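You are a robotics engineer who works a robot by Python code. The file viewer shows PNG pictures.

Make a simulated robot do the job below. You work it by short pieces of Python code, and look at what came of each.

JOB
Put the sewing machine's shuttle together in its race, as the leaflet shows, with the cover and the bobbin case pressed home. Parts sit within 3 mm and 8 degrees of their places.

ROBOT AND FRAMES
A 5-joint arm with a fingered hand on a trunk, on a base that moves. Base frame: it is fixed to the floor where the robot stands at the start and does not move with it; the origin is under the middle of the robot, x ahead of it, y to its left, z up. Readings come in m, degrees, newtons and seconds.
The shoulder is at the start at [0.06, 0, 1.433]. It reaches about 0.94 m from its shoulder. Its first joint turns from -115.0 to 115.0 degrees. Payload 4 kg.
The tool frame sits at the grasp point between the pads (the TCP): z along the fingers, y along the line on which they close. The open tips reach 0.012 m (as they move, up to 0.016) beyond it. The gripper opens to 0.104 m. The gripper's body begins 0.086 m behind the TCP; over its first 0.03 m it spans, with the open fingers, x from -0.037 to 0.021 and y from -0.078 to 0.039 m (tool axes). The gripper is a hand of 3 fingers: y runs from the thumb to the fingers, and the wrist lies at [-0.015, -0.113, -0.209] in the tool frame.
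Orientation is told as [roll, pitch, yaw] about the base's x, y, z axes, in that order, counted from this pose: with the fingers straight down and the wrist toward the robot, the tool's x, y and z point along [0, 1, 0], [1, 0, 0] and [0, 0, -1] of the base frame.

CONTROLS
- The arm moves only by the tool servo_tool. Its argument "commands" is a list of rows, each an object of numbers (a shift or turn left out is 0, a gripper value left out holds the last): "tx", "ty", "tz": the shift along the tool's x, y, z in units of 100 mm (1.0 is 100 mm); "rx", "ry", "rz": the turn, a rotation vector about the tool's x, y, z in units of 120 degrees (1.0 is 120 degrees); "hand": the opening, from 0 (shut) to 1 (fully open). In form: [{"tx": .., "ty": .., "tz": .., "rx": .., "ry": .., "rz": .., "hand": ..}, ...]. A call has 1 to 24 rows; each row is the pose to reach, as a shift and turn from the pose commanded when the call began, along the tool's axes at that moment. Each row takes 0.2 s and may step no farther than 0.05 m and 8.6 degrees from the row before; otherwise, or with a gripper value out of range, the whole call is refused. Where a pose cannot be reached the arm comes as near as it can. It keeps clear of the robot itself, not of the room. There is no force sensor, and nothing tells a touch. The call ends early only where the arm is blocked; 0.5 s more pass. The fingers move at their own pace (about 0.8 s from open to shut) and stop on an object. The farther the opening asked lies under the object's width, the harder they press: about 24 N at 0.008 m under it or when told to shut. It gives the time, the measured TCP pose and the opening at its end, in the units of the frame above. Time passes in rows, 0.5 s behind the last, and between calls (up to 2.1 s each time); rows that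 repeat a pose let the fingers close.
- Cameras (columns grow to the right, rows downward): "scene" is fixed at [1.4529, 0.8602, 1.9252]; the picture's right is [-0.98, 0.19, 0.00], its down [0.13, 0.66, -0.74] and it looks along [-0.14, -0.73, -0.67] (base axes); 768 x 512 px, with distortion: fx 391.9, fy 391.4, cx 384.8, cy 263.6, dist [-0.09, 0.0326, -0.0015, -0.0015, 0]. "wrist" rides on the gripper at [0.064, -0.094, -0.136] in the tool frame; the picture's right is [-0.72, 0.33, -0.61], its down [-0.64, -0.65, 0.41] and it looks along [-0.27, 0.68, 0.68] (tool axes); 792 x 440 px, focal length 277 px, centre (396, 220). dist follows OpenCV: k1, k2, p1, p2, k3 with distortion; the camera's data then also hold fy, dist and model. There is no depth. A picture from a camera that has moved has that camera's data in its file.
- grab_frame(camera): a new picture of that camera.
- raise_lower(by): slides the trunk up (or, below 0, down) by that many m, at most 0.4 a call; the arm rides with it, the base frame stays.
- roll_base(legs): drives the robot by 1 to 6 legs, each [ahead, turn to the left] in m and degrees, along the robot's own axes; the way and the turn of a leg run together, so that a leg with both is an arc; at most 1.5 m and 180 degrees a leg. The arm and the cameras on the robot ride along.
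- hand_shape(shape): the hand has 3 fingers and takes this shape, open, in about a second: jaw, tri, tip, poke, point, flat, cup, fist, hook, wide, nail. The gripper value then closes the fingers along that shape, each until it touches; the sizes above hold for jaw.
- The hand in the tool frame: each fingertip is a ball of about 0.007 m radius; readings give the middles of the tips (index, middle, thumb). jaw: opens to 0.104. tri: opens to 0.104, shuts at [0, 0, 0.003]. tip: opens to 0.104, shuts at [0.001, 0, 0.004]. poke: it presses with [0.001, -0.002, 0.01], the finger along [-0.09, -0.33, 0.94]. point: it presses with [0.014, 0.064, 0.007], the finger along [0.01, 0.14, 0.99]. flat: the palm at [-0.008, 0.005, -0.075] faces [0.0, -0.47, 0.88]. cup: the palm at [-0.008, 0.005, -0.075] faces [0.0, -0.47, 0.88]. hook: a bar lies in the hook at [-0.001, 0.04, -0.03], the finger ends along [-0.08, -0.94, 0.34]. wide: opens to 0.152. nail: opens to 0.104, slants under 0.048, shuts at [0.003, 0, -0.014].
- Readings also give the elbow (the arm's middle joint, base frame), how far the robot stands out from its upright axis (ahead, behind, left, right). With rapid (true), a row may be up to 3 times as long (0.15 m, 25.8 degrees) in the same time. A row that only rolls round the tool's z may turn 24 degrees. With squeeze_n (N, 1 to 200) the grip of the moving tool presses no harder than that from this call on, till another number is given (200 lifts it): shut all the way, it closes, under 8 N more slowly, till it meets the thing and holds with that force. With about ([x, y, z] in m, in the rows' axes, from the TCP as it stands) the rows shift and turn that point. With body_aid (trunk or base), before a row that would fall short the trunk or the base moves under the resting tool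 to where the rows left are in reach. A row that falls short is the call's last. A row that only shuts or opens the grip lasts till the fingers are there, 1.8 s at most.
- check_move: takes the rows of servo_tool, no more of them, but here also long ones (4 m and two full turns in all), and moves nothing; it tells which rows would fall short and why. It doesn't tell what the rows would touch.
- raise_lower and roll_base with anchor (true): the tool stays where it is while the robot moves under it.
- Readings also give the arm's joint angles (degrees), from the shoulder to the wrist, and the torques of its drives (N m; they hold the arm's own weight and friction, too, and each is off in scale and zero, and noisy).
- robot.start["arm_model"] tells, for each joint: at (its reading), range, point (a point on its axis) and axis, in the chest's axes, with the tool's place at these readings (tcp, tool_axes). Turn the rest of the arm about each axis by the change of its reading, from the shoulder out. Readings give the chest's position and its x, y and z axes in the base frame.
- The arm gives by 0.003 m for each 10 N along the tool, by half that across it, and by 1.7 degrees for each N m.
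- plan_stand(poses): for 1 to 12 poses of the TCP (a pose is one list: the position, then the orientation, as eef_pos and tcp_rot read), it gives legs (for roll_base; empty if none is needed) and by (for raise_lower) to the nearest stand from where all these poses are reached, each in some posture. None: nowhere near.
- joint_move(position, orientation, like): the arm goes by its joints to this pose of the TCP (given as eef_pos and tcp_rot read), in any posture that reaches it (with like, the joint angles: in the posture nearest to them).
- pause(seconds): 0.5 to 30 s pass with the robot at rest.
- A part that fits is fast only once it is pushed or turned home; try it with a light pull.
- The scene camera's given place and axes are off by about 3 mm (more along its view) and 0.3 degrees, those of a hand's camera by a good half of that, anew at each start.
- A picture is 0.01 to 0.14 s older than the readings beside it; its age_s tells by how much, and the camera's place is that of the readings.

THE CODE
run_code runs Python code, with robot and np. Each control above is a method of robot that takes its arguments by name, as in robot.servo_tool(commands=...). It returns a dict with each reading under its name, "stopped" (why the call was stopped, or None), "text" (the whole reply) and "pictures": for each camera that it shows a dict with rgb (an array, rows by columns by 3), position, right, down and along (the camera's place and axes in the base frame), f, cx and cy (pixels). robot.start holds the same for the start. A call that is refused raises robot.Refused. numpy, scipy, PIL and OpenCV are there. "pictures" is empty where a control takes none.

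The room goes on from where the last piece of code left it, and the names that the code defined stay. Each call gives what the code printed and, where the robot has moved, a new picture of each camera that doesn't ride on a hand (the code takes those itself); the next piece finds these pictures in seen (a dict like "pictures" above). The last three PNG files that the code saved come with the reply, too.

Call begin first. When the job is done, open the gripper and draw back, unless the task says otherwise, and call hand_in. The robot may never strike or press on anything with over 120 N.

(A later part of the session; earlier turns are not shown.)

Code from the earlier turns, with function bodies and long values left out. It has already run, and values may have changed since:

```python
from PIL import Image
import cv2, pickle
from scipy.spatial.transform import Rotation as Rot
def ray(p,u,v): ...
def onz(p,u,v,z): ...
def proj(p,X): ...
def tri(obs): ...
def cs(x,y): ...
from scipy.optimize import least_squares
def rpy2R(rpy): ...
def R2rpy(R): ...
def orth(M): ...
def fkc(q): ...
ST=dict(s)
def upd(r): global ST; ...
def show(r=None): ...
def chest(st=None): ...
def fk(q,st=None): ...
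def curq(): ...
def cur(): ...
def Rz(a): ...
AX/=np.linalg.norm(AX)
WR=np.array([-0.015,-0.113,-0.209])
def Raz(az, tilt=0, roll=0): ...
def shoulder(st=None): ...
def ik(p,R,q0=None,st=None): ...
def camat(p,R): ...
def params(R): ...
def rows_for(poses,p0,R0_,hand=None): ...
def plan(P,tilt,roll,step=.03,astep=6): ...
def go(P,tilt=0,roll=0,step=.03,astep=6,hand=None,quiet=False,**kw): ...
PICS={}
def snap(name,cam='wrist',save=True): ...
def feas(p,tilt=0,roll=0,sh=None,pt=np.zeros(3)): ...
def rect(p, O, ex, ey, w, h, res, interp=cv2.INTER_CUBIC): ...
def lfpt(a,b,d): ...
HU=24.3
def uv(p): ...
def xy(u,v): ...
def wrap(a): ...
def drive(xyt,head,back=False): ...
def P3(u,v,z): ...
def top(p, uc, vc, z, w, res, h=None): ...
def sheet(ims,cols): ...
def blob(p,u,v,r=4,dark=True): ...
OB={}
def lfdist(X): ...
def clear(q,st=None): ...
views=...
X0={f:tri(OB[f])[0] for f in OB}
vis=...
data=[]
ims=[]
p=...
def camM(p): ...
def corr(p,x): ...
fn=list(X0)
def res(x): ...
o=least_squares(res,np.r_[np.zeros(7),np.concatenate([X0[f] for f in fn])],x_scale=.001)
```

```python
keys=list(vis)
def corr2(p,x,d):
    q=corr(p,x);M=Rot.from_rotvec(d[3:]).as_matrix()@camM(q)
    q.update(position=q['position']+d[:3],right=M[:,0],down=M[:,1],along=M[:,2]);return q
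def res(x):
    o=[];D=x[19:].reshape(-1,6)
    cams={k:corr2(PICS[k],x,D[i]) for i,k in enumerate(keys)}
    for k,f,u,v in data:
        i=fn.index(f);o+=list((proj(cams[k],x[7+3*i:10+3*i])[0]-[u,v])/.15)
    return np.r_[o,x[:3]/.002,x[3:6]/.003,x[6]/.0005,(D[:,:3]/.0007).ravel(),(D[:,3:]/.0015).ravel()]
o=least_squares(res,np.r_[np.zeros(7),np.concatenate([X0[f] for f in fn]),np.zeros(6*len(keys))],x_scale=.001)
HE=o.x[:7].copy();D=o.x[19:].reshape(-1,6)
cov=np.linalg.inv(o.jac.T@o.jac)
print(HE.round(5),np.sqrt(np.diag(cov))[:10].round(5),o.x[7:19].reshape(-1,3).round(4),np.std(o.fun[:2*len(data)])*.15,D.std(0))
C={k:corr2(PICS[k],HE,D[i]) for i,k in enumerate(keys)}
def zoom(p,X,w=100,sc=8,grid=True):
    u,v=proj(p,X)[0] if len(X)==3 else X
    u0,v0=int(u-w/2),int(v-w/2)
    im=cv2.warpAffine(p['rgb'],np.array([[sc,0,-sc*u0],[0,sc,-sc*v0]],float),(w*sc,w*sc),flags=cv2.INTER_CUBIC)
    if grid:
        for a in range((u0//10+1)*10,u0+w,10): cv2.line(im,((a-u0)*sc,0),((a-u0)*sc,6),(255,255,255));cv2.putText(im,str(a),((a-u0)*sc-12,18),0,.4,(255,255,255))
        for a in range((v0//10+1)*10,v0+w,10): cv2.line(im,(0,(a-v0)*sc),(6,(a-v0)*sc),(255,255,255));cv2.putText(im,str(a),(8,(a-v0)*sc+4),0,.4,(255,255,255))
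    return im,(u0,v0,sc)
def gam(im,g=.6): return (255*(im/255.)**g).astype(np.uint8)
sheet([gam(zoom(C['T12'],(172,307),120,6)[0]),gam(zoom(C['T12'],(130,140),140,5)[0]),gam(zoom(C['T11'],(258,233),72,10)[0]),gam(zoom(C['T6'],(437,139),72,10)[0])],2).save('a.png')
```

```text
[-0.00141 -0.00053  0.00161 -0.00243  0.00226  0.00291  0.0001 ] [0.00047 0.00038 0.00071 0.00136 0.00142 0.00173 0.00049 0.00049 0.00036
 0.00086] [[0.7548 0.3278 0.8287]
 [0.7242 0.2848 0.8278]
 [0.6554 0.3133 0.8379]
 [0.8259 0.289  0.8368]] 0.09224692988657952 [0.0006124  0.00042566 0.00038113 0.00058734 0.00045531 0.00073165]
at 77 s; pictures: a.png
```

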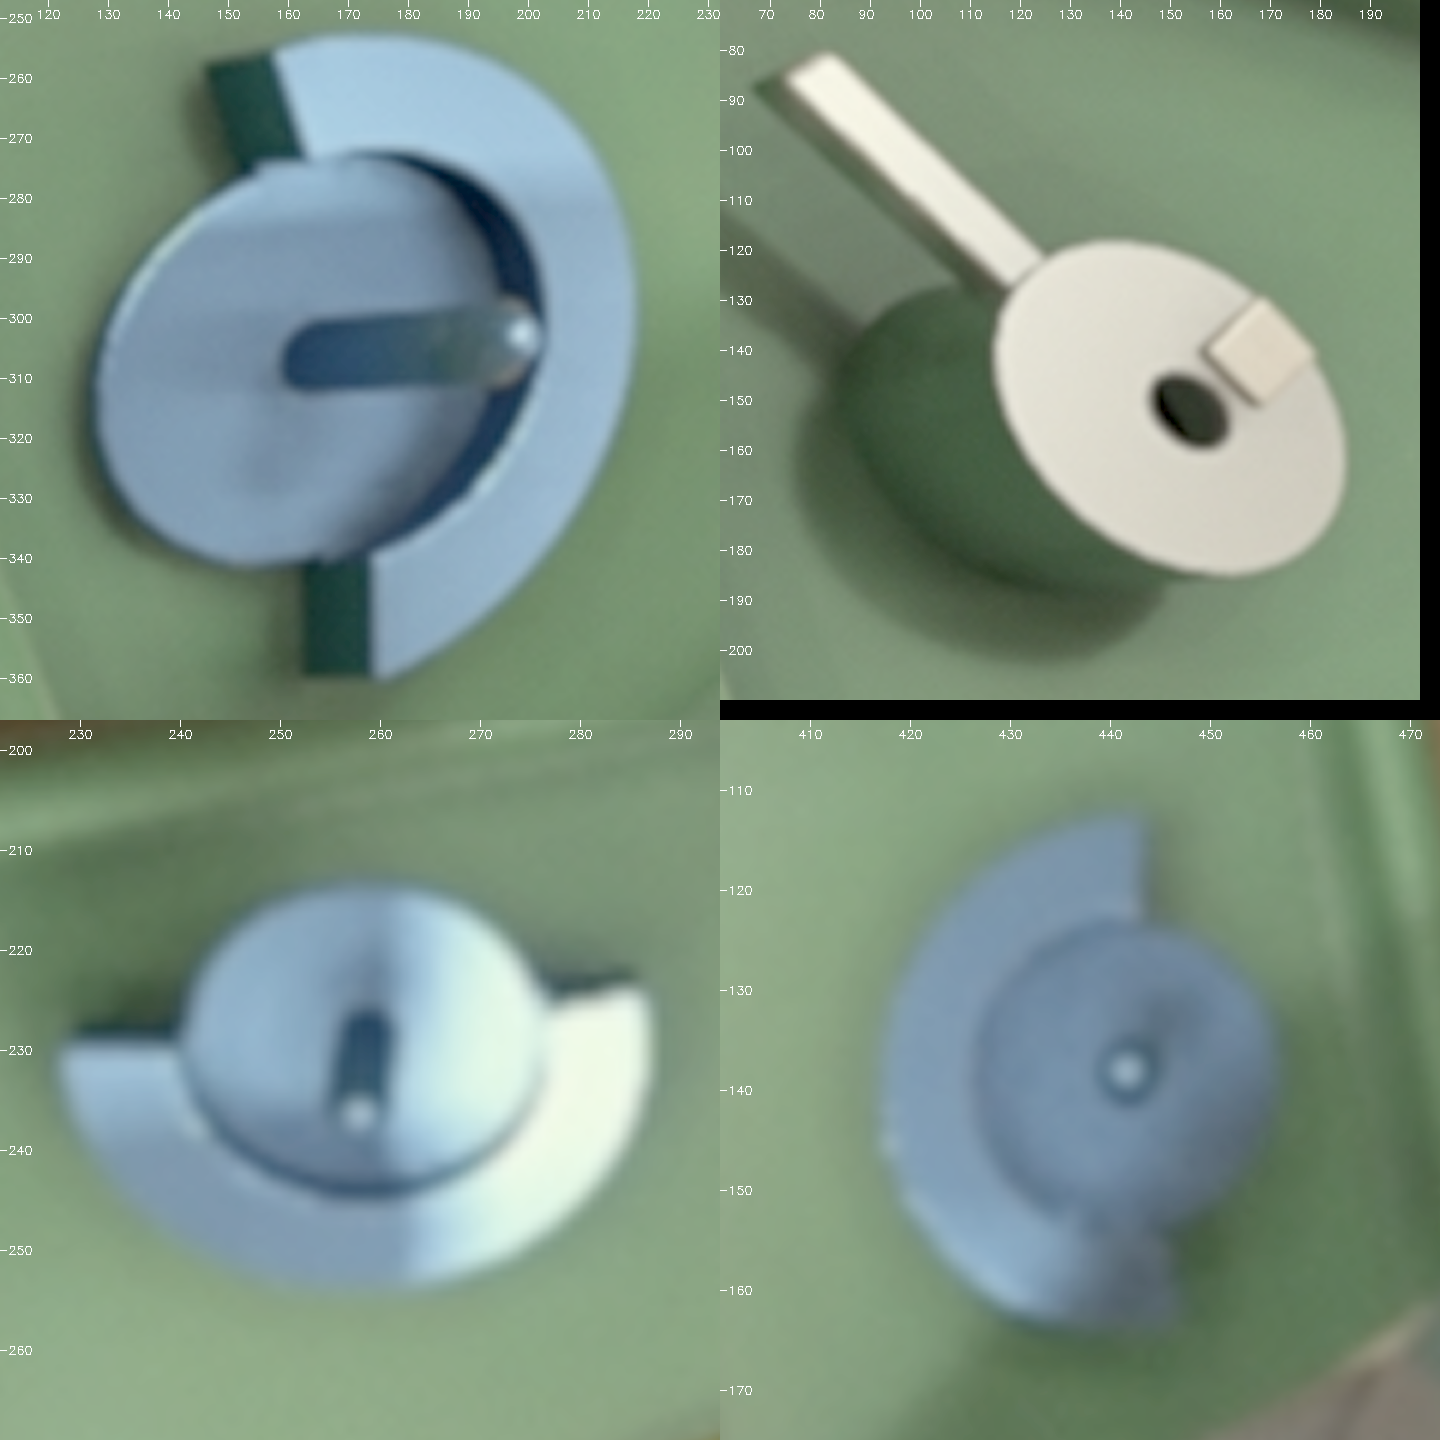

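```python
def T(n,*o):
    X,r=tri([(C[k],u,v) for k,u,v in o]);print(n,(uv(X)*1000).round(1),round(X[2]*1000,1),[x.tolist() for x in r]);return X
tip=T('tip',('T12',198.8,302.3),('T11',257.8,236.3),('T6',441.6,138))
c1=T('corner+v',('T12',157.3,255.2),('T11',286.3,223.5),('T6',447.5,163.5))
c2=T('corner-v',('T12',174,361),('T11',227.5,229.3),('T6',443.8,111.8))
def below(k,X,u,v):
    p=C[k] if isinstance(k,str) else k
    o=least_squares(lambda z:proj(p,[X[0],X[1],z[0]])[0]-[u,v],[X[2]],x_scale=.001);print('  z',round(o.x[0]*1000,1),o.fun.round(1));return o.x[0]
below('T12',c1,146,258);below('T12',c2,162.3,359.5);below('T12',tip,164,306.5)
print('post dia',np.linalg.norm(onz(C['T12'],180,299,.832)-onz(C['T12'],180,312,.832)))
zc=.8379
e1=onz(C['T12'],73,85.5,zc);e2=onz(C['T12'],82,80,zc);print(uv(e1),uv(e2),np.linalg.norm(e1-e2));below('T12',e1,66,88)
sheet([gam(zoom(C['T13'],(207,345),144,5)[0]),gam(zoom(C['T13'],(321,308),48,15)[0]),gam(zoom(C['T12'],(268,221),120,6)[0]),gam(zoom(C['T11'],(267,376),48,15)[0])],2).save('a.png')
```

```text
tip [ 286.9 -174.9] 842.2 [[-0.1, 0.5], [0.1, 0.1], [-0.0, 0.2]]
corner+v [ 286.4 -153.7] 830.8 [[-0.4, -0.5], [-0.2, 0.2], [0.1, -0.1]]
corner-v [ 280.3 -195.5] 830.3 [[-0.1, 0.7], [0.0, 0.0], [-0.1, 0.3]]
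  z 825.4 [-0.2 -1.9]
  z 824.7 [0.1 2.5]
  z 825.3 [-0.1 -1. ]
post dia 0.005082324753456257
[ 0.27355889 -0.09704948] [ 0.27632471 -0.09477567] 0.0035805061961711373
  z 835.0 [-0.1 -0.4]
at 77 s; pictures: a.png
```

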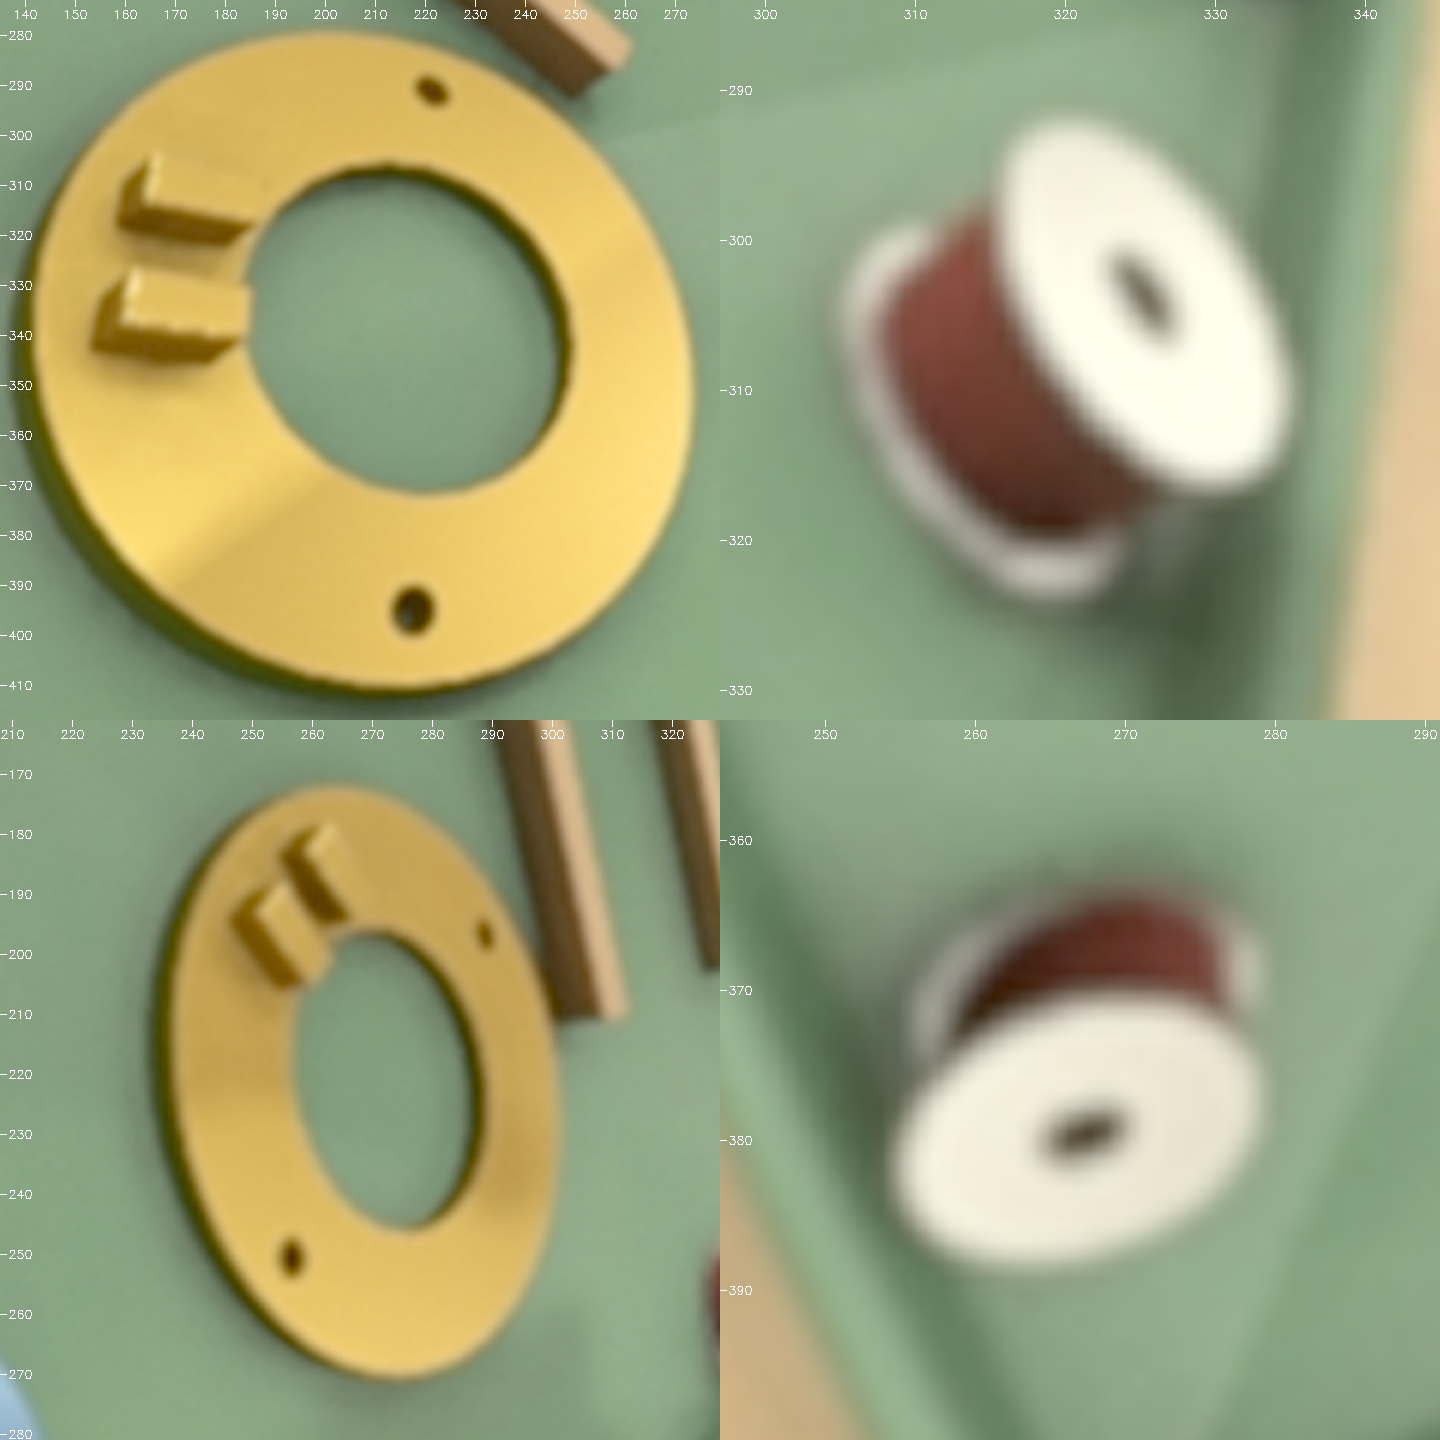

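```python
go(P3(.2,-.15,.95),0,0)
def grip(w,n=1,**kw):
    r=upd(robot.servo_tool(commands=[dict(hand=float(np.clip(w/.104,0,1)))]*n,**kw));return r
ims=[];FT={}
for sh in ['jaw','tri','tip','nail']:
    upd(robot.hand_shape(shape=sh))
    for w in [.065,.025,.005]:
        r=grip(w);print(sh,w,r['opening'],r['fingertips'])
        p=snap('H%s%d'%(sh,w*1000),save=False)
        ims.append(cv2.putText(gam(zoom(p,(410,270),240,2)[0]),sh+str(w),(200,460),0,.8,(255,255,255),2))
sheet(ims,3).save('a.png')
```

```text
t 79.7 pos [0.5861, 0.2426, 0.9523] rpy [-0.1, 0.3, 22.1] open 0.1035 q [2.2, 47.1, 106.6, -10.5, 0.0] base [0.005, -0.0123, 24.3] chestz 1.2595 stop None
jaw 0.065 0.0658 [[0.0056, 0.0389, 0.0038], [-0.0109, 0.0381, 0.0034], [0.0006, -0.0414, 0.0029]]
jaw 0.025 0.0233 [[0.0064, 0.0193, 0.0041], [-0.0116, 0.0188, 0.0046], [-0.0002, -0.0203, 0.0032]]
jaw 0.005 0.0048 [[0.0056, 0.01, 0.0038], [-0.0119, 0.0092, 0.0041], [0.0004, -0.0107, 0.0034]]
tri 0.065 0.0646 [[0.0093, 0.039, 0.0036], [-0.0095, 0.0385, 0.004], [0.0004, -0.0399, 0.0029]]
tri 0.025 0.0242 [[0.009, 0.0195, 0.0038], [-0.0086, 0.0189, 0.0041], [0.0001, -0.0214, 0.0027]]
tri 0.005 0.0055 [[0.0092, 0.0102, 0.0043], [-0.0094, 0.0097, 0.0029], [0.0002, -0.0118, 0.0027]]
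tip 0.065 0.0638 [[0.0001, 0.0392, 0.0033], [-0.0087, -0.0034, -0.047], [-0.0004, -0.0396, 0.0032]]
tip 0.025 0.0227 [[0.0003, 0.0158, 0.0034], [-0.0089, -0.0025, -0.0476], [0.0002, -0.0178, 0.0027]]
tip 0.005 0.0065 [[0.0019, 0.0056, 0.0018], [-0.0094, -0.003, -0.0491], [0.0015, -0.0066, 0.002]]
nail 0.065 0.0645 [[-0.0002, 0.0384, -0.0013], [-0.0096, -0.0041, -0.0464], [0.0005, -0.039, -0.0012]]
nail 0.025 0.0247 [[0.0017, 0.0186, -0.0152], [-0.0088, -0.004, -0.0477], [0.0019, -0.0195, -0.0142]]
nail 0.005 0.005 [[0.0034, 0.0088, -0.0135], [-0.0088, -0.004, -0.0475], [0.0034, -0.0101, -0.0149]]
at 100 s; pictures: scene, a.png
```

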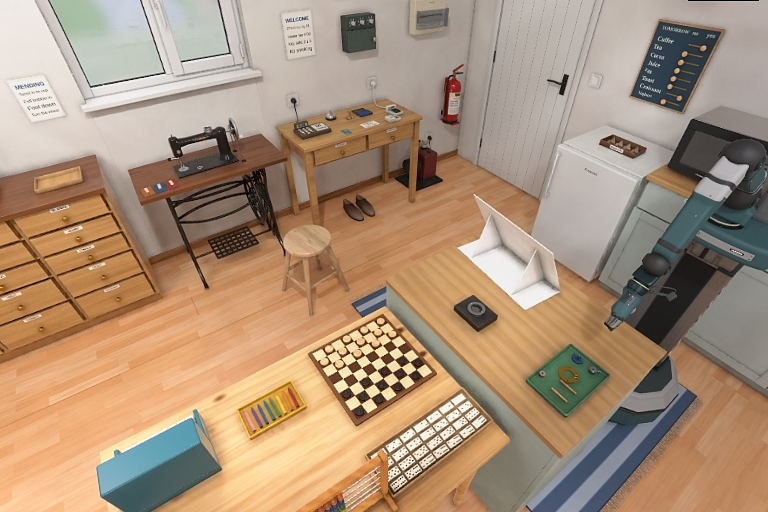

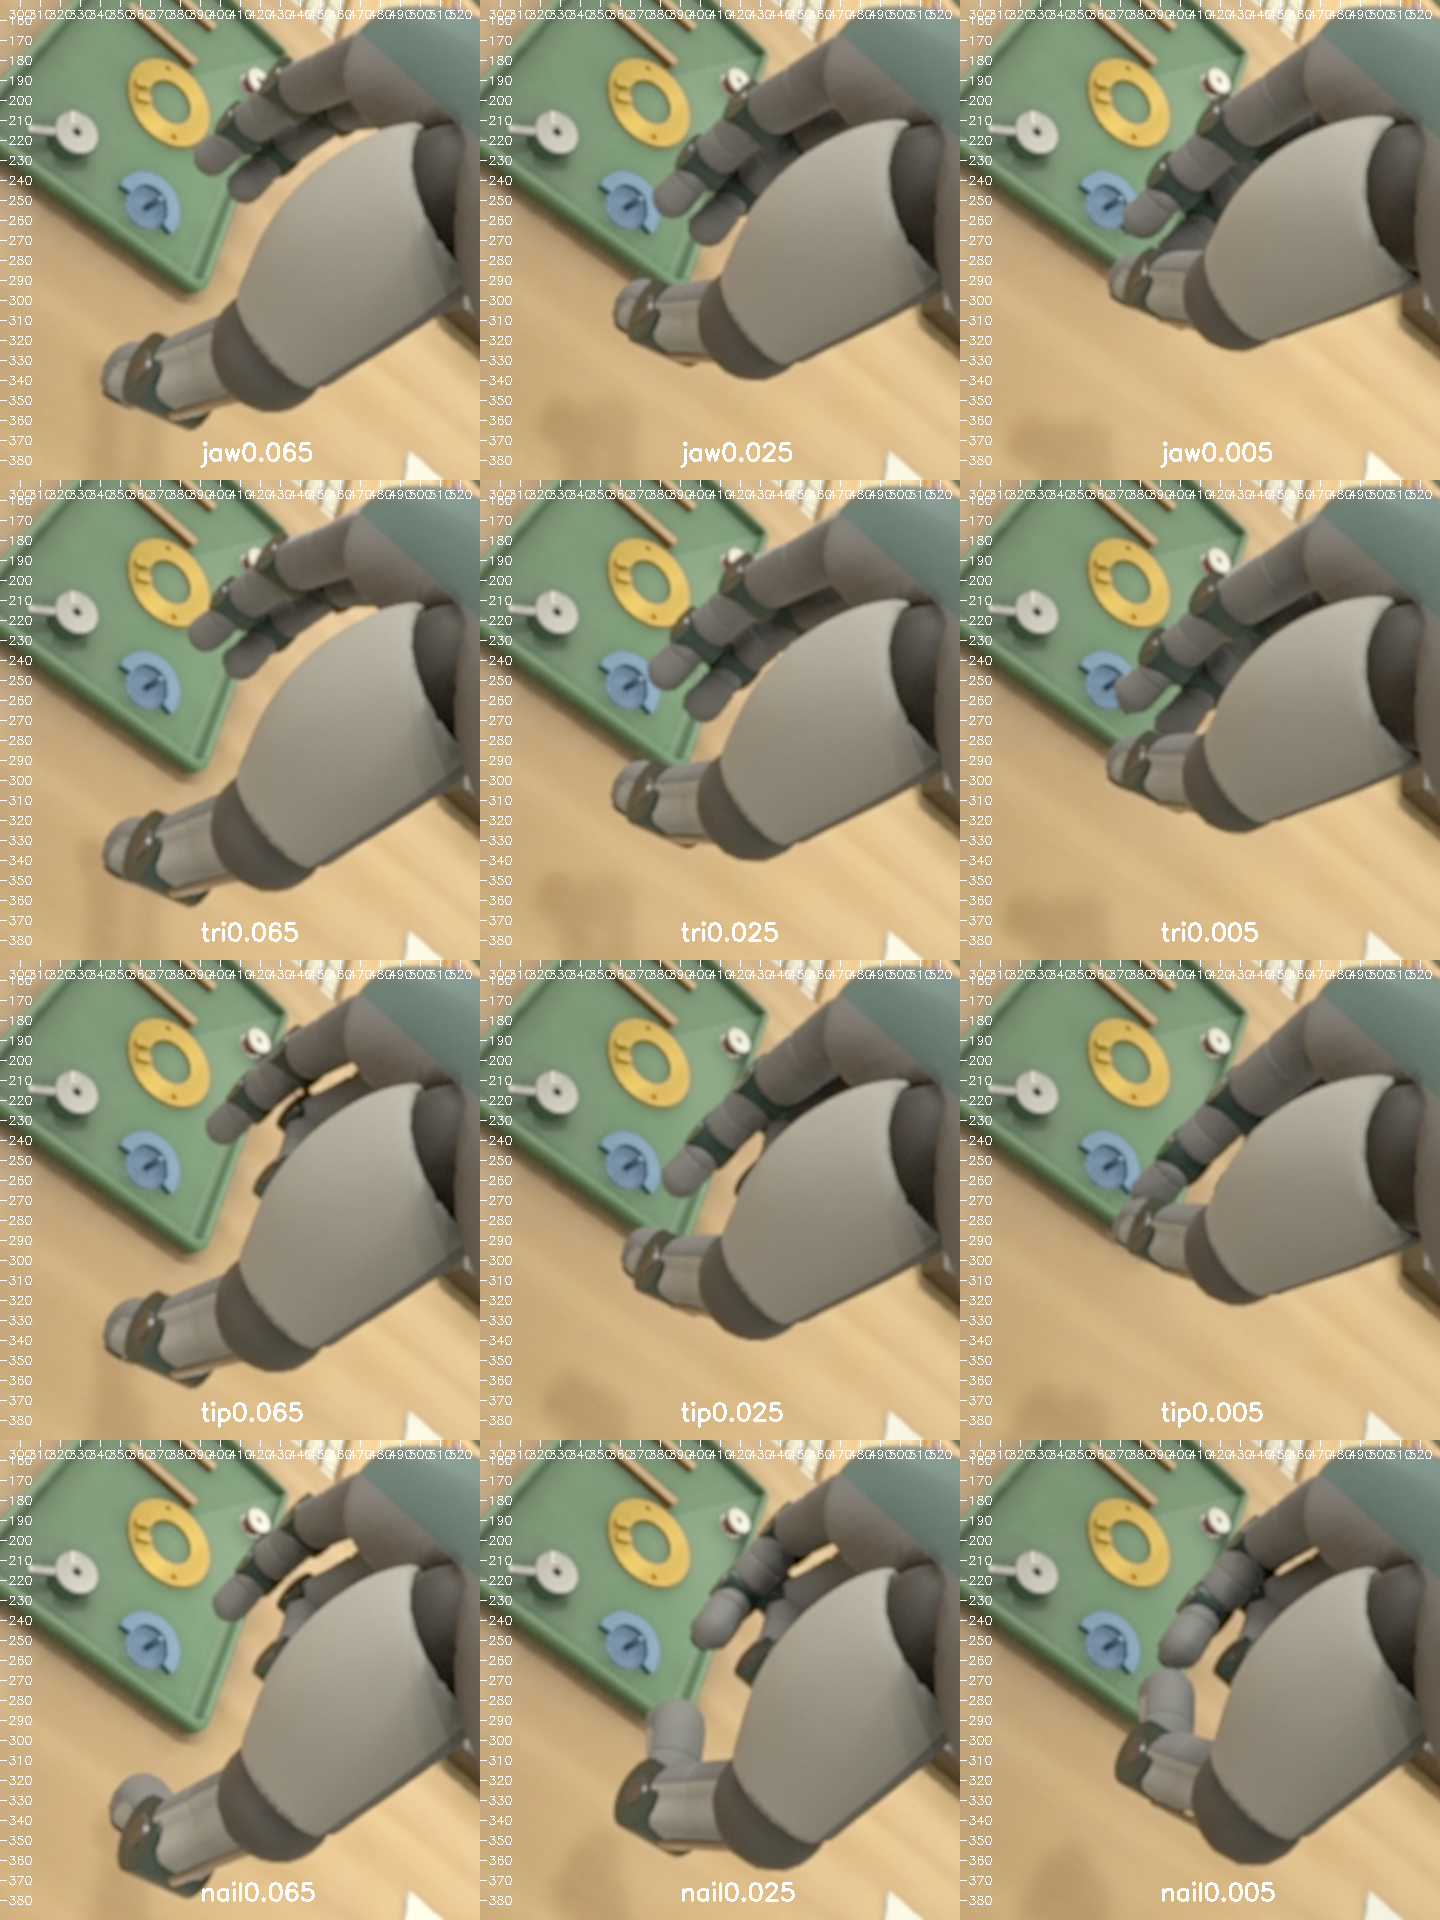

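```python
upd(robot.hand_shape(shape='jaw'))
go(P3(.15,-.15,1.08),15,20)
r=upd(robot.roll_base(legs=[[0,90]]));show()
a=snap('N1',save=False)
drive(xy(-.435,.40),HU+20)
b=snap('N2',save=False)
sheet([a['rgb'],b['rgb']],1).save('a.png')
```

```text
t 102.8 pos [0.542, 0.2243, 1.0797] rpy [16.0, -13.1, 4.7] open 0.0976 q [3.5, 24.7, 130.4, -27.5, 19.9] base [0.005, -0.0122, 24.3] chestz 1.2595 stop None
t 107.1 pos [-0.2419, 0.524, 1.0804] rpy [15.9, -13.2, 95.4] open 0.0976 q [3.4, 24.7, 130.3, -27.3, 19.9] base [0.0007, -0.0122, 114.8] chestz 1.2595 stop None
t 114.6 pos [0.1897, 0.9107, 1.081] rpy [15.4, -13.2, 24.8] open 0.0976 q [3.5, 24.0, 130.3, -26.4, 20.3] base [-0.2183, 0.4892, 44.2] chestz 1.2549 stop None
uv [-0.432  0.404] stands [0.655, 0.286, 0.329, 0.326]
at 115 s; pictures: scene, a.png
```

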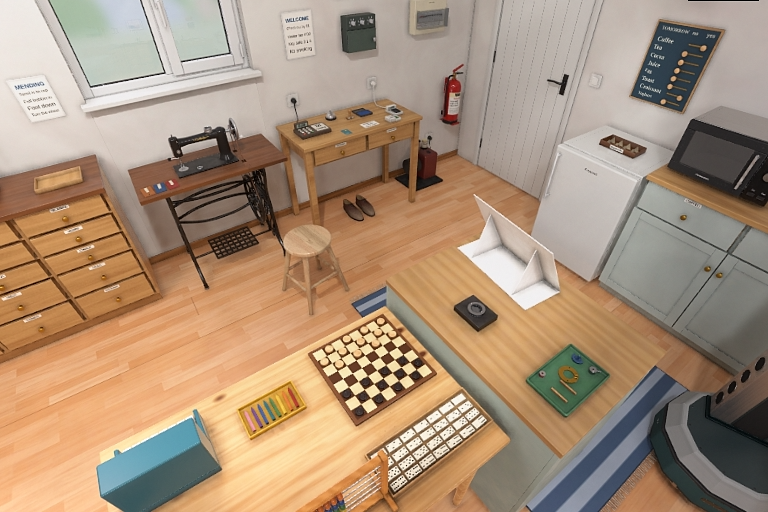

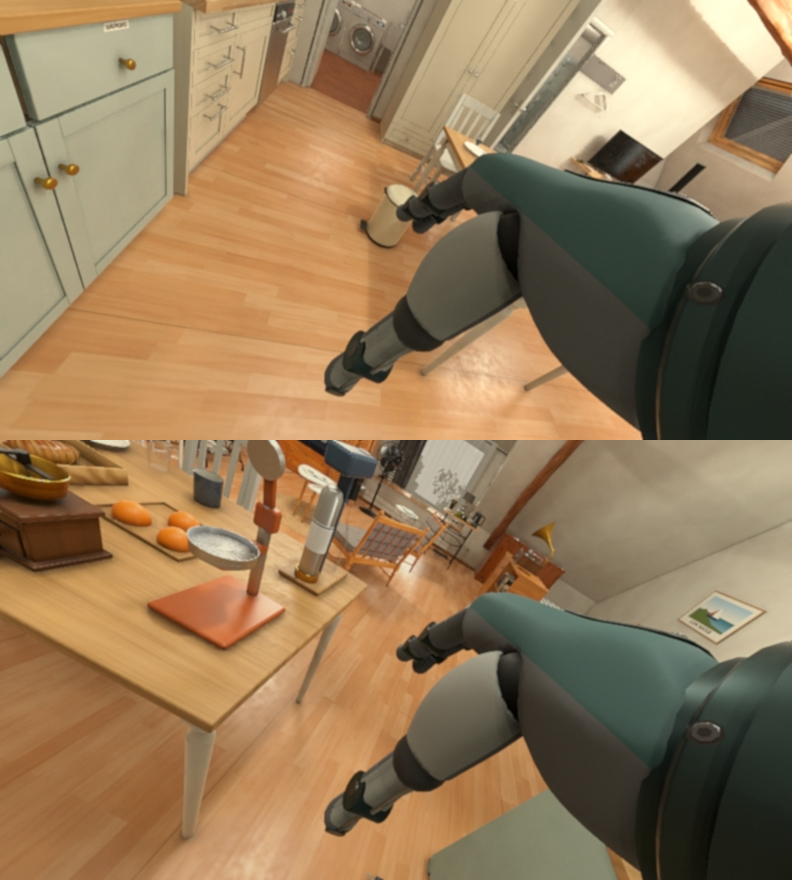

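```python
p=PICS['N2']
X,r_=tri([(p,213,287),(PICS['T11'],745,84)]);print(uv(X),X[2],r_)
for n_,q in dict(c1=(213,287),c2=(367,146),scale1=(223,205),scale2=(285,169),col=(255,152),soda=(316,153),soda2=(347,135)).items(): print(n_,uv(onz(p,*q,X[2])).round(3))
print('leg',uv(onz(p,188,396,0)),'counter bottom',uv(onz(p,430,422,0)),uv(onz(p,548,351,0)))
```

```text
[0.2475066  0.81198995] 0.7237894610665466 [array([-0.9,  1.4]), array([0.6, 1. ])]
c1 [0.25  0.813]
c2 [1.072 0.815]
scale1 [0.416 0.932]
scale2 [0.643 0.926]
col [0.64  1.019]
soda [0.808 0.915]
soda2 [1.062 0.906]
leg [0.28896183 0.86170996] counter bottom [ 0.57370987 -0.01906934] [ 1.35578481 -0.85751751]
at 115 s; pictures: none, as the robot has not moved
```

```python
drive(xy(.27,.40),HU)
r=upd(robot.roll_base(legs=[[0,-45]]));show();print(r['stands out'])
r=upd(robot.roll_base(legs=[[0,float(wrap(HU-90-r['robot x, y, heading'][2]))]]));show();print(uv(r['robot x, y, heading']))
r=upd(robot.roll_base(legs=[[float(uv(r['robot x, y, heading'])[1]-.32),0]]));show();print(uv(r['robot x, y, heading']),r['text'])
snap('N3');
```

```text
t 122.1 pos [0.9526, 1.0284, 1.0788] rpy [16.1, -13.1, 5.5] open 0.0976 q [3.4, 23.9, 130.3, -26.4, 19.9] base [0.4193, 0.78, 25.1] chestz 1.2542 stop None
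uv [0.268 0.407] stands [0.655, 0.286, 0.326, 0.326]
t 125.2 pos [0.9817, 0.6054, 1.0799] rpy [15.4, -13.2, -39.5] open 0.0976 q [3.5, 24.4, 130.0, -26.6, 20.9] base [0.4217, 0.7802, -19.4] chestz 1.2559 stop None
[0.657, 0.286, 0.33, 0.326]
t 128.5 pos [0.6575, 0.2456, 1.0799] rpy [16.0, -13.1, -85.0] open 0.0976 q [3.4, 26.3, 127.5, -25.3, 19.9] base [0.4154, 0.784, -65.5] chestz 1.2558 stop None
[0.26648146 0.41182544]
t 130.4 pos [0.6946, 0.1621, 1.0822] rpy [16.0, -12.9, -85.0] open 0.0976 q [3.3, 26.9, 126.8, -25.1, 19.9] base [0.4549, 0.6982, -65.4] chestz 1.2566 stop None
[0.26717396 0.31737222] time: 130.4
eef_pos: [0.6946, 0.1621, 1.0822]
tcp_rot: [16.0, -12.9, -85.0]
opening: 0.0976
shape: jaw
fingertips: [[0.0053, 0.0564, 0.0036], [-0.0112, 0.0591, 0.0039], [-0.0001, -0.0592, 0.0016]]
joint angles: [3.3, 26.9, 0.0, 126.8, 0.0, -25.1, 19.9]
joint torques: [0.62, -17.76, -0.65, -7.01, -0.02, -0.58, 0.09]
elbow: [0.5477, 0.4672, 1.5393]
trunk travel left (down, up): [-0.766, 0.224]
robot x, y, heading: [0.4549, 0.6982, -65.4]
stands out: [0.654, 0.29, 0.326, 0.326]
chest position: [0.4474, 0.7151, 1.2566]
chest axes: [[0.4145, -0.9099, 0.0154], [0.91, 0.4146, 0.0], [-0.0064, 0.014, 0.9999]]
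at 131 s; pictures: scene, N3.png
```

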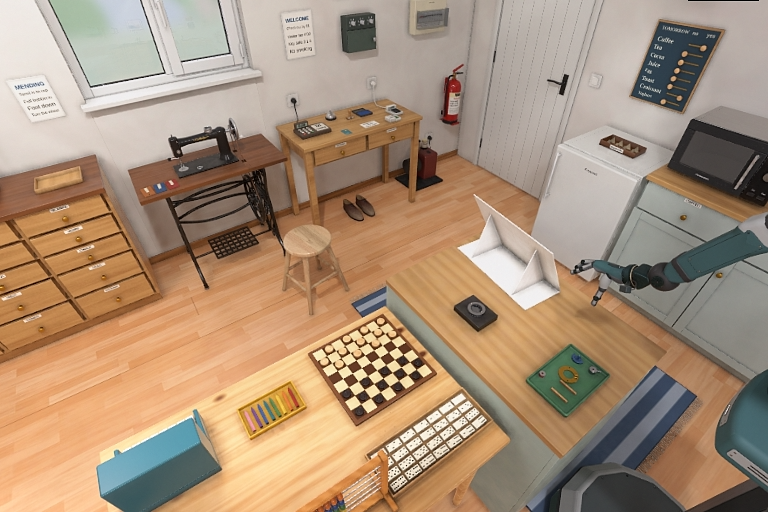

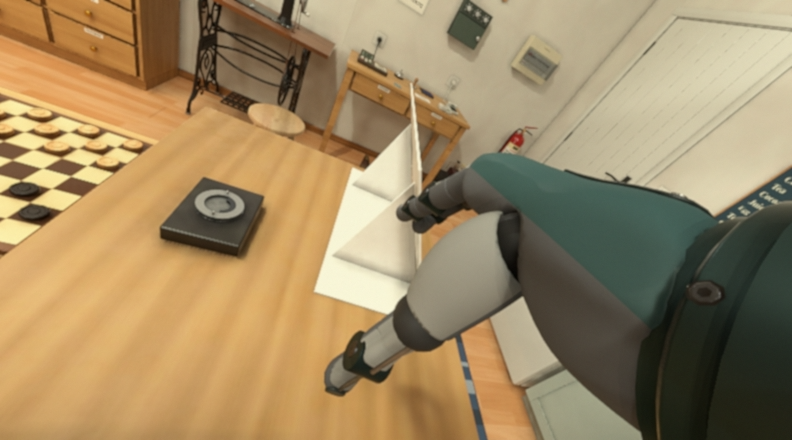

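```python
from scipy.optimize import brentq
def planeerr(R,p,pt=np.zeros(3),st=None):
    c,Rc=chest(st);sh=shoulder(st);w=np.array(p)+R@(WR-pt)
    nrm=np.cross(Rc[:,2],w-sh);nrm/=np.linalg.norm(nrm);return nrm@(R@AX)
feas0=feas
def feas(p,tilt=0,roll=0,sh=None,pt=np.zeros(3)):
    R,az=feas0(p,tilt,roll,sh,pt)
    if abs(tilt+37)>12:
        try: az=brentq(lambda a:planeerr(Raz(a,tilt,roll),p,pt),az-8,az+8)
        except ValueError: pass
    return Raz(az,tilt,roll),az
go(P3(.27,-.06,1.0),-20,0)
p=snap('N4')
```

```text
t 135.6 pos [0.6137, 0.3527, 1.002] rpy [-0.2, 19.9, -67.5] open 0.0976 q [2.4, 21.4, 140.8, 1.6, -0.4] base [0.4549, 0.6982, -65.4] chestz 1.2566 stop None
at 136 s; pictures: scene, N4.png
```

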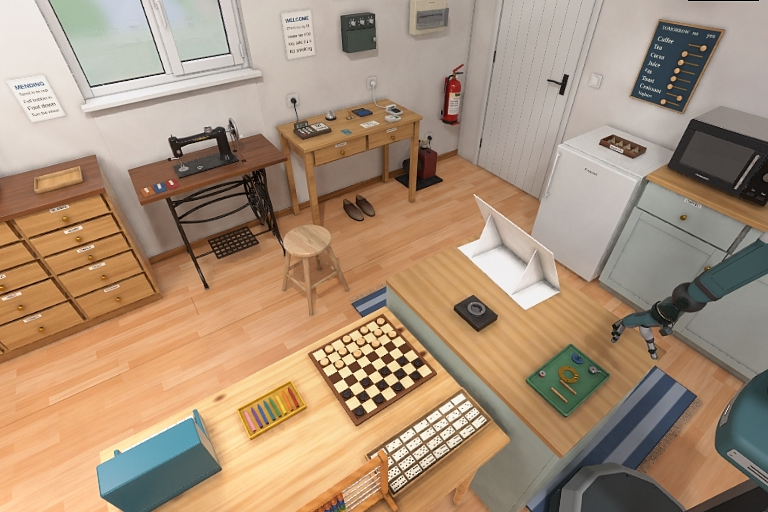

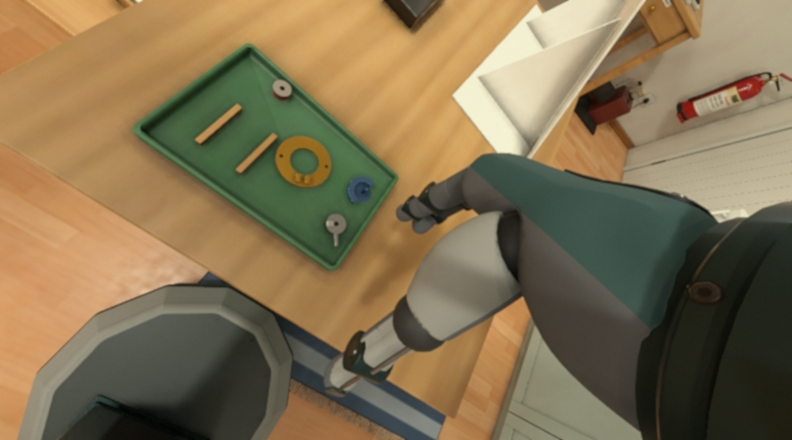

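```python
p=corr(PICS['N4'],HE);print(uv(p['position']),p['position'][2])
for z in (.1,.2,.3):
    print(z,[uv(onz(p,*q,z)).round(3).tolist() for q in [(170,284),(230,288),(277,322),(293,358),(285,410),(100,312),(38,375)]])
print([uv(onz(p,*q,.823)).round(3).tolist() for q in [(0,143),(208,272),(455,416)]])
sheet([gam(zoom(seen['scene'],(610,470),160,6)[0])],1).save('a.png')
```

```text
[ 0.33535747 -0.02266539] 1.1612182993605653
0.1 [[0.476, 0.124], [0.337, 0.052], [0.148, 0.067], [0.032, 0.136], [-0.043, 0.276], [0.555, 0.261], [0.553, 0.43]]
0.2 [[0.462, 0.11], [0.337, 0.045], [0.166, 0.058], [0.06, 0.121], [-0.007, 0.248], [0.534, 0.234], [0.532, 0.387]]
0.3 [[0.449, 0.096], [0.337, 0.038], [0.184, 0.05], [0.089, 0.106], [0.028, 0.22], [0.514, 0.208], [0.512, 0.345]]
[[0.547, -0.004], [0.362, -0.001], [-0.003, -0.006]]
at 136 s; pictures: a.png
```

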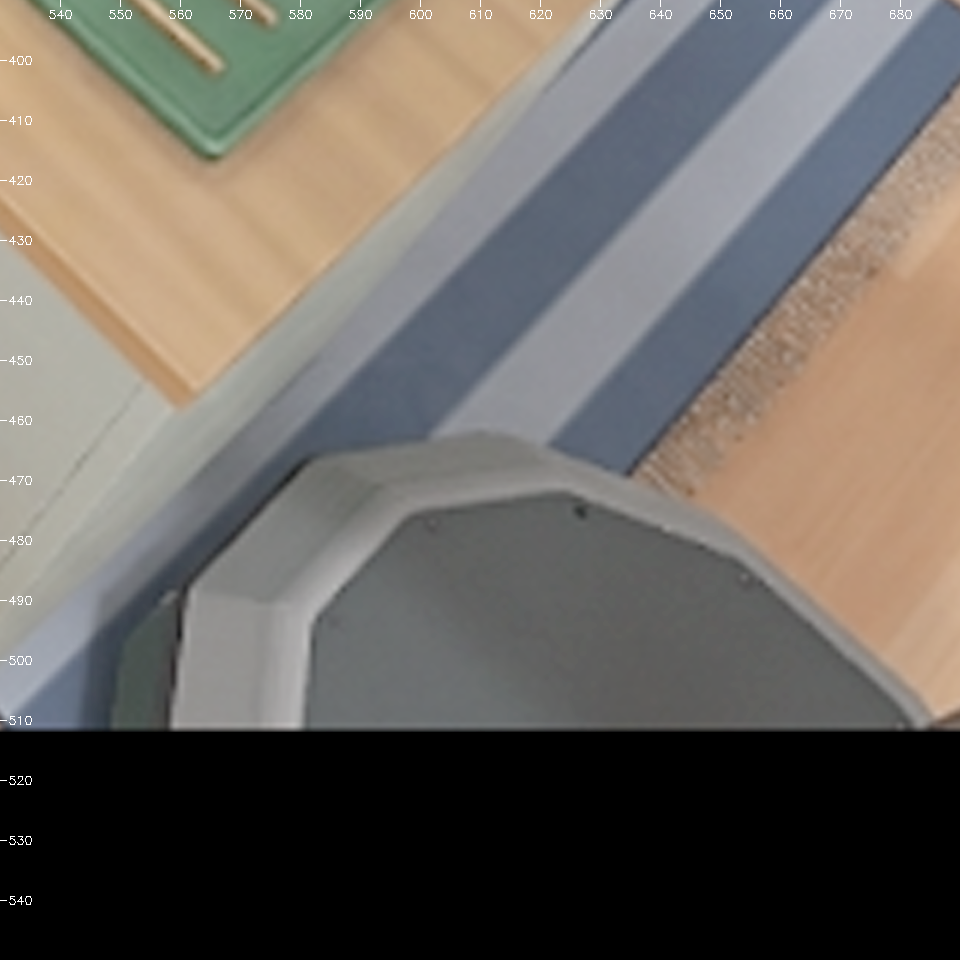

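```python
go(P3(.33,-.17,1.08),0,0)
r=upd(robot.roll_base(legs=[[.035,0]]));show();print(uv(r['robot x, y, heading']))
upd(robot.raise_lower(by=-.11));show();print(uv(shoulder()),ST['chest axes'])
for q in [(.2869,-.1749,.8425),(.2869,-.1749,.93),(.431,-.525,.87),(.431,-.525,.93)]:
    P=P3(*q);R,az=feas(P);x=ik(P,R);print(az-HU,x[0].round(),round(x[1],1),clear(x[0]))
```

```text
t 139.9 pos [0.7131, 0.2812, 1.0812] rpy [0.2, -0.1, -60.0] open 0.0976 q [-5.9, 15.5, 134.7, -6.3, 0.5] base [0.4549, 0.6982, -65.4] chestz 1.2566 stop None
t 141.2 pos [0.7268, 0.2482, 1.0799] rpy [0.2, 0.0, -60.0] open 0.0976 q [-5.8, 15.6, 134.7, -6.4, 0.4] base [0.4684, 0.6642, -65.4] chestz 1.2568 stop None
[0.26548642 0.28082906]
t 143.2 pos [0.7266, 0.2496, 0.9707] rpy [0.2, 0.0, -60.0] open 0.0976 q [-5.9, 15.5, 135.1, -6.7, 0.5] base [0.4684, 0.6643, -65.4] chestz 1.1461 stop None
[0.26791319 0.2400331 ] [[0.4144, -0.91, 0.0154], [0.9101, 0.4144, -0.0001], [-0.0063, 0.014, 0.9999]]
-89.4575318175298 [ -0.  35. 139. -30.   0.] 0.0 {'up': np.float64(0.54), 'fore': np.float64(0.364), 'hand': np.float64(0.299), 'cam': np.float64(0.379)}
-89.4597288713375 [ -0.  18. 141. -15.   0.] 0.0 {'up': np.float64(0.63), 'fore': np.float64(0.366), 'hand': np.float64(0.278), 'cam': np.float64(0.366)}
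-79.24413379819117 [-11.  74.  44.  26.   0.] 0.0 {'up': np.float64(0.37), 'fore': np.float64(0.176), 'hand': np.float64(0.179), 'cam': np.float64(0.273)}
-79.25693856855365 [-11.  68.  46.  30.   0.] 0.0 {'up': np.float64(0.389), 'fore': np.float64(0.186), 'hand': np.float64(0.185), 'cam': np.float64(0.261)}
at 143 s; pictures: scene
```

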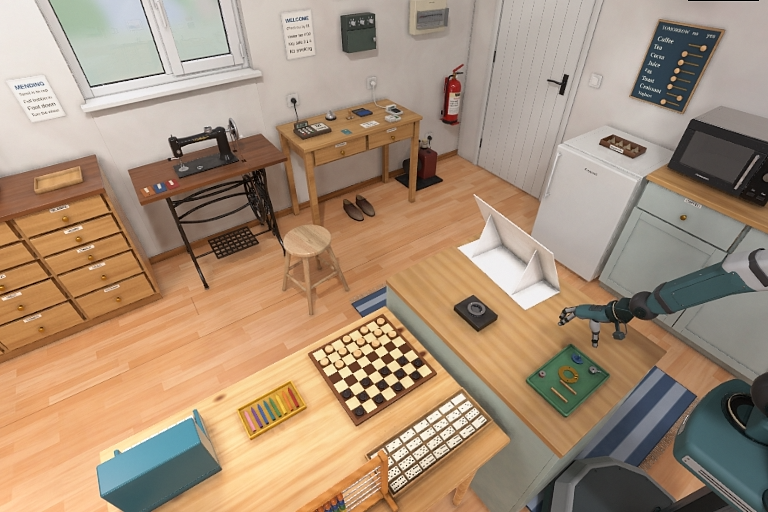

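```python
RC=P3(.431,-.525,.855)
views=[((.42,-.50,.92),0,0),((.40,-.54,.905),5,0),((.39,-.57,.90),25,-20),((.40,-.45,.92),-25,20),((.42,-.48,.93),-15,100),((.44,-.50,.93),-5,160)]
ims=[]
for i,(q,t,ro) in enumerate(views):
    P=P3(*q);R,az=feas(P,t,ro);x=ik(P,R,np.array([-10,70,50,20,ro]));cp=camat(P,R);print(x[0].round(),round(x[1],1),uv(cp['position']).round(3),cp['position'][2].round(3),min(clear(x[0]).values()),proj(cp,RC).round())
    if x[1]>1 or min(clear(x[0]).values())<.09: continue
    go(P,t,ro,quiet=True); upd(robot.pause(seconds=.5))
    p=snap('R%d'%(i+3),save=False);ims.append(p['rgb'])
go(P3(.42,-.45,.95),0,0)
sheet(ims,2).save('a.png')
```

```text
[-10.  62.  59.  23.   0.] 0.0 [ 0.466 -0.396] 1.056 0.174 [[346. 268.]]
[-8. 69. 50. 20.  0.] 0.0 [ 0.448 -0.426] 1.032 0.151 [[301. 284.]]
[ -8.  69.  61. -10. -20.] 0.0 [ 0.429 -0.409] 0.964 0.155 [[251. 268.]]
[-9. 70. 38. 61. 20.] 0.0 [ 0.456 -0.435] 1.087 0.163 [[368. 179.]]
[ -9.  58.  64.  37. 100.] 0.0 [ 0.402 -0.478] 1.106 0.166 [[346. 248.]]
[-13.  57.  73.  20. 160.] 0.0 [ 0.362 -0.442] 1.078 0.148 [[376. 228.]]
t 173.9 pos [0.9102, 0.0623, 0.9491] rpy [0.1, 0.3, -54.6] open 0.0976 q [-11.1, 50.7, 76.3, 17.1, 0.4] base [0.4684, 0.6643, -65.4] chestz 1.1461 stop None
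at 174 s; pictures: scene, a.png
```

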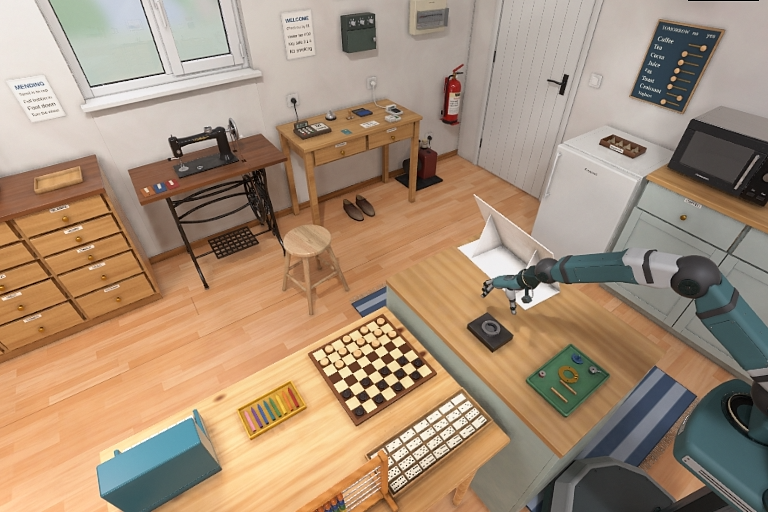

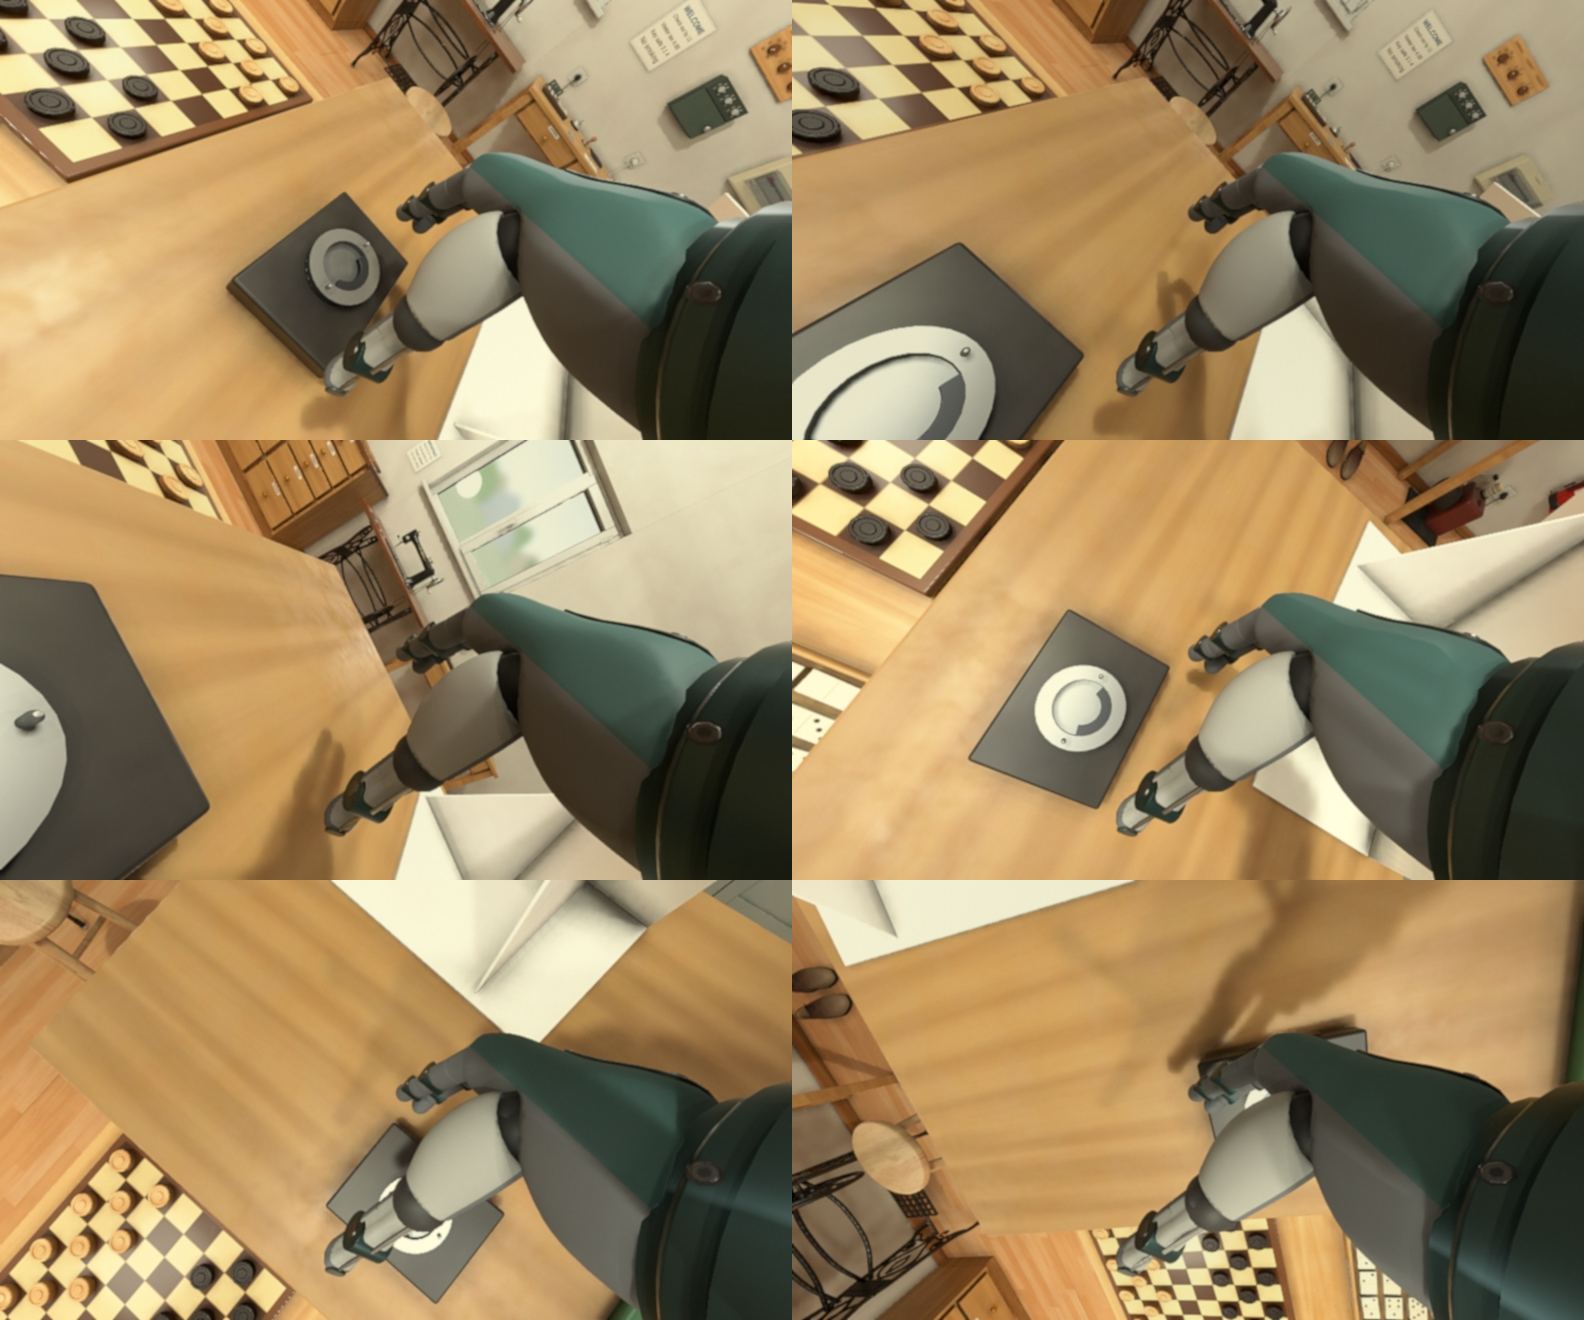

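```python
for i in range(3,9):
    p=PICS['R%d'%i];st=p['st']
    print(i,st['time'],views[i-3],uv(st['eef_pos']).round(4),st['eef_pos'][2],st['tcp_rot'],st['joint angles'],st['chest position'],st['robot x, y, heading'],uv(p['position']).round(3),p['position'][2],st['joint torques'])
sheet([top(corr(PICS['R%d'%i],HE),.43,-.50,.855,.25,.0005) for i in range(3,9)],3).save('a.png')
```

```text
3 149.5 ((0.42, -0.5, 0.92), 0, 0) [ 0.4195 -0.4994] 0.9173 [-0.1, 0.1, -55.3] [-10.2, 62.5, 0.0, 58.9, 0.0, 22.6, 0.1] [0.4624, 0.6828, 1.1461] [0.4684, 0.6643, -65.4] [ 0.464 -0.395] 1.0538 [0.66, -29.06, -0.59, -9.72, -0.02, -0.43, 0.09]
4 151.4 ((0.4, -0.54, 0.905), 5, 0) [ 0.3989 -0.5409] 0.906 [0.0, -5.2, -57.5] [-8.2, 68.8, 0.0, 50.6, 0.0, 19.2, 0.3] [0.4624, 0.6828, 1.1461] [0.4684, 0.6643, -65.4] [ 0.447 -0.426] 1.0327 [0.66, -30.25, -0.63, -9.77, -0.02, -0.48, 0.1]
5 153.9 ((0.39, -0.57, 0.9), 25, -20) [ 0.3898 -0.5696] 0.9007 [-19.2, -22.5, -40.0] [-8.3, 69.2, 0.0, 60.6, 0.0, -10.9, -20.0] [0.4624, 0.6828, 1.1461] [0.4684, 0.6643, -65.4] [ 0.429 -0.41 ] 0.9643 [0.68, -29.45, -0.66, -9.67, -0.01, -0.58, 0.15]
6 159.1 ((0.4, -0.45, 0.92), -25, 20) [ 0.4001 -0.4516] 0.9205 [4.3, 25.7, -74.6] [-8.6, 71.4, 0.0, 36.7, 0.0, 61.1, 20.0] [0.4624, 0.6828, 1.1461] [0.4684, 0.6643, -65.4] [ 0.458 -0.436] 1.0877 [0.59, -30.06, -0.72, -9.63, -0.02, -0.18, 0.06]
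7 163.8 ((0.42, -0.48, 0.93), -15, 100) [ 0.4207 -0.4781] 0.9319 [27.7, 37.8, -139.9] [-9.4, 58.2, 0.0, 64.9, 0.0, 35.8, 100.8] [0.4624, 0.6828, 1.1461] [0.4684, 0.6643, -65.4] [ 0.403 -0.477] 1.1072 [0.74, -27.75, -0.71, -9.49, 0.0, -0.28, 0.04]
8 167.3 ((0.44, -0.5, 0.93), -5, 160) [ 0.4414 -0.5017] 0.9277 [25.7, 65.2, 168.1] [-13.2, 57.6, 0.0, 72.4, 0.0, 18.8, 160.4] [0.4625, 0.6828, 1.1461] [0.4684, 0.6643, -65.4] [ 0.364 -0.443] 1.0766 [0.72, -27.57, -0.71, -9.11, -0.02, -0.36, 0.0]
at 174 s; pictures: a.png
```

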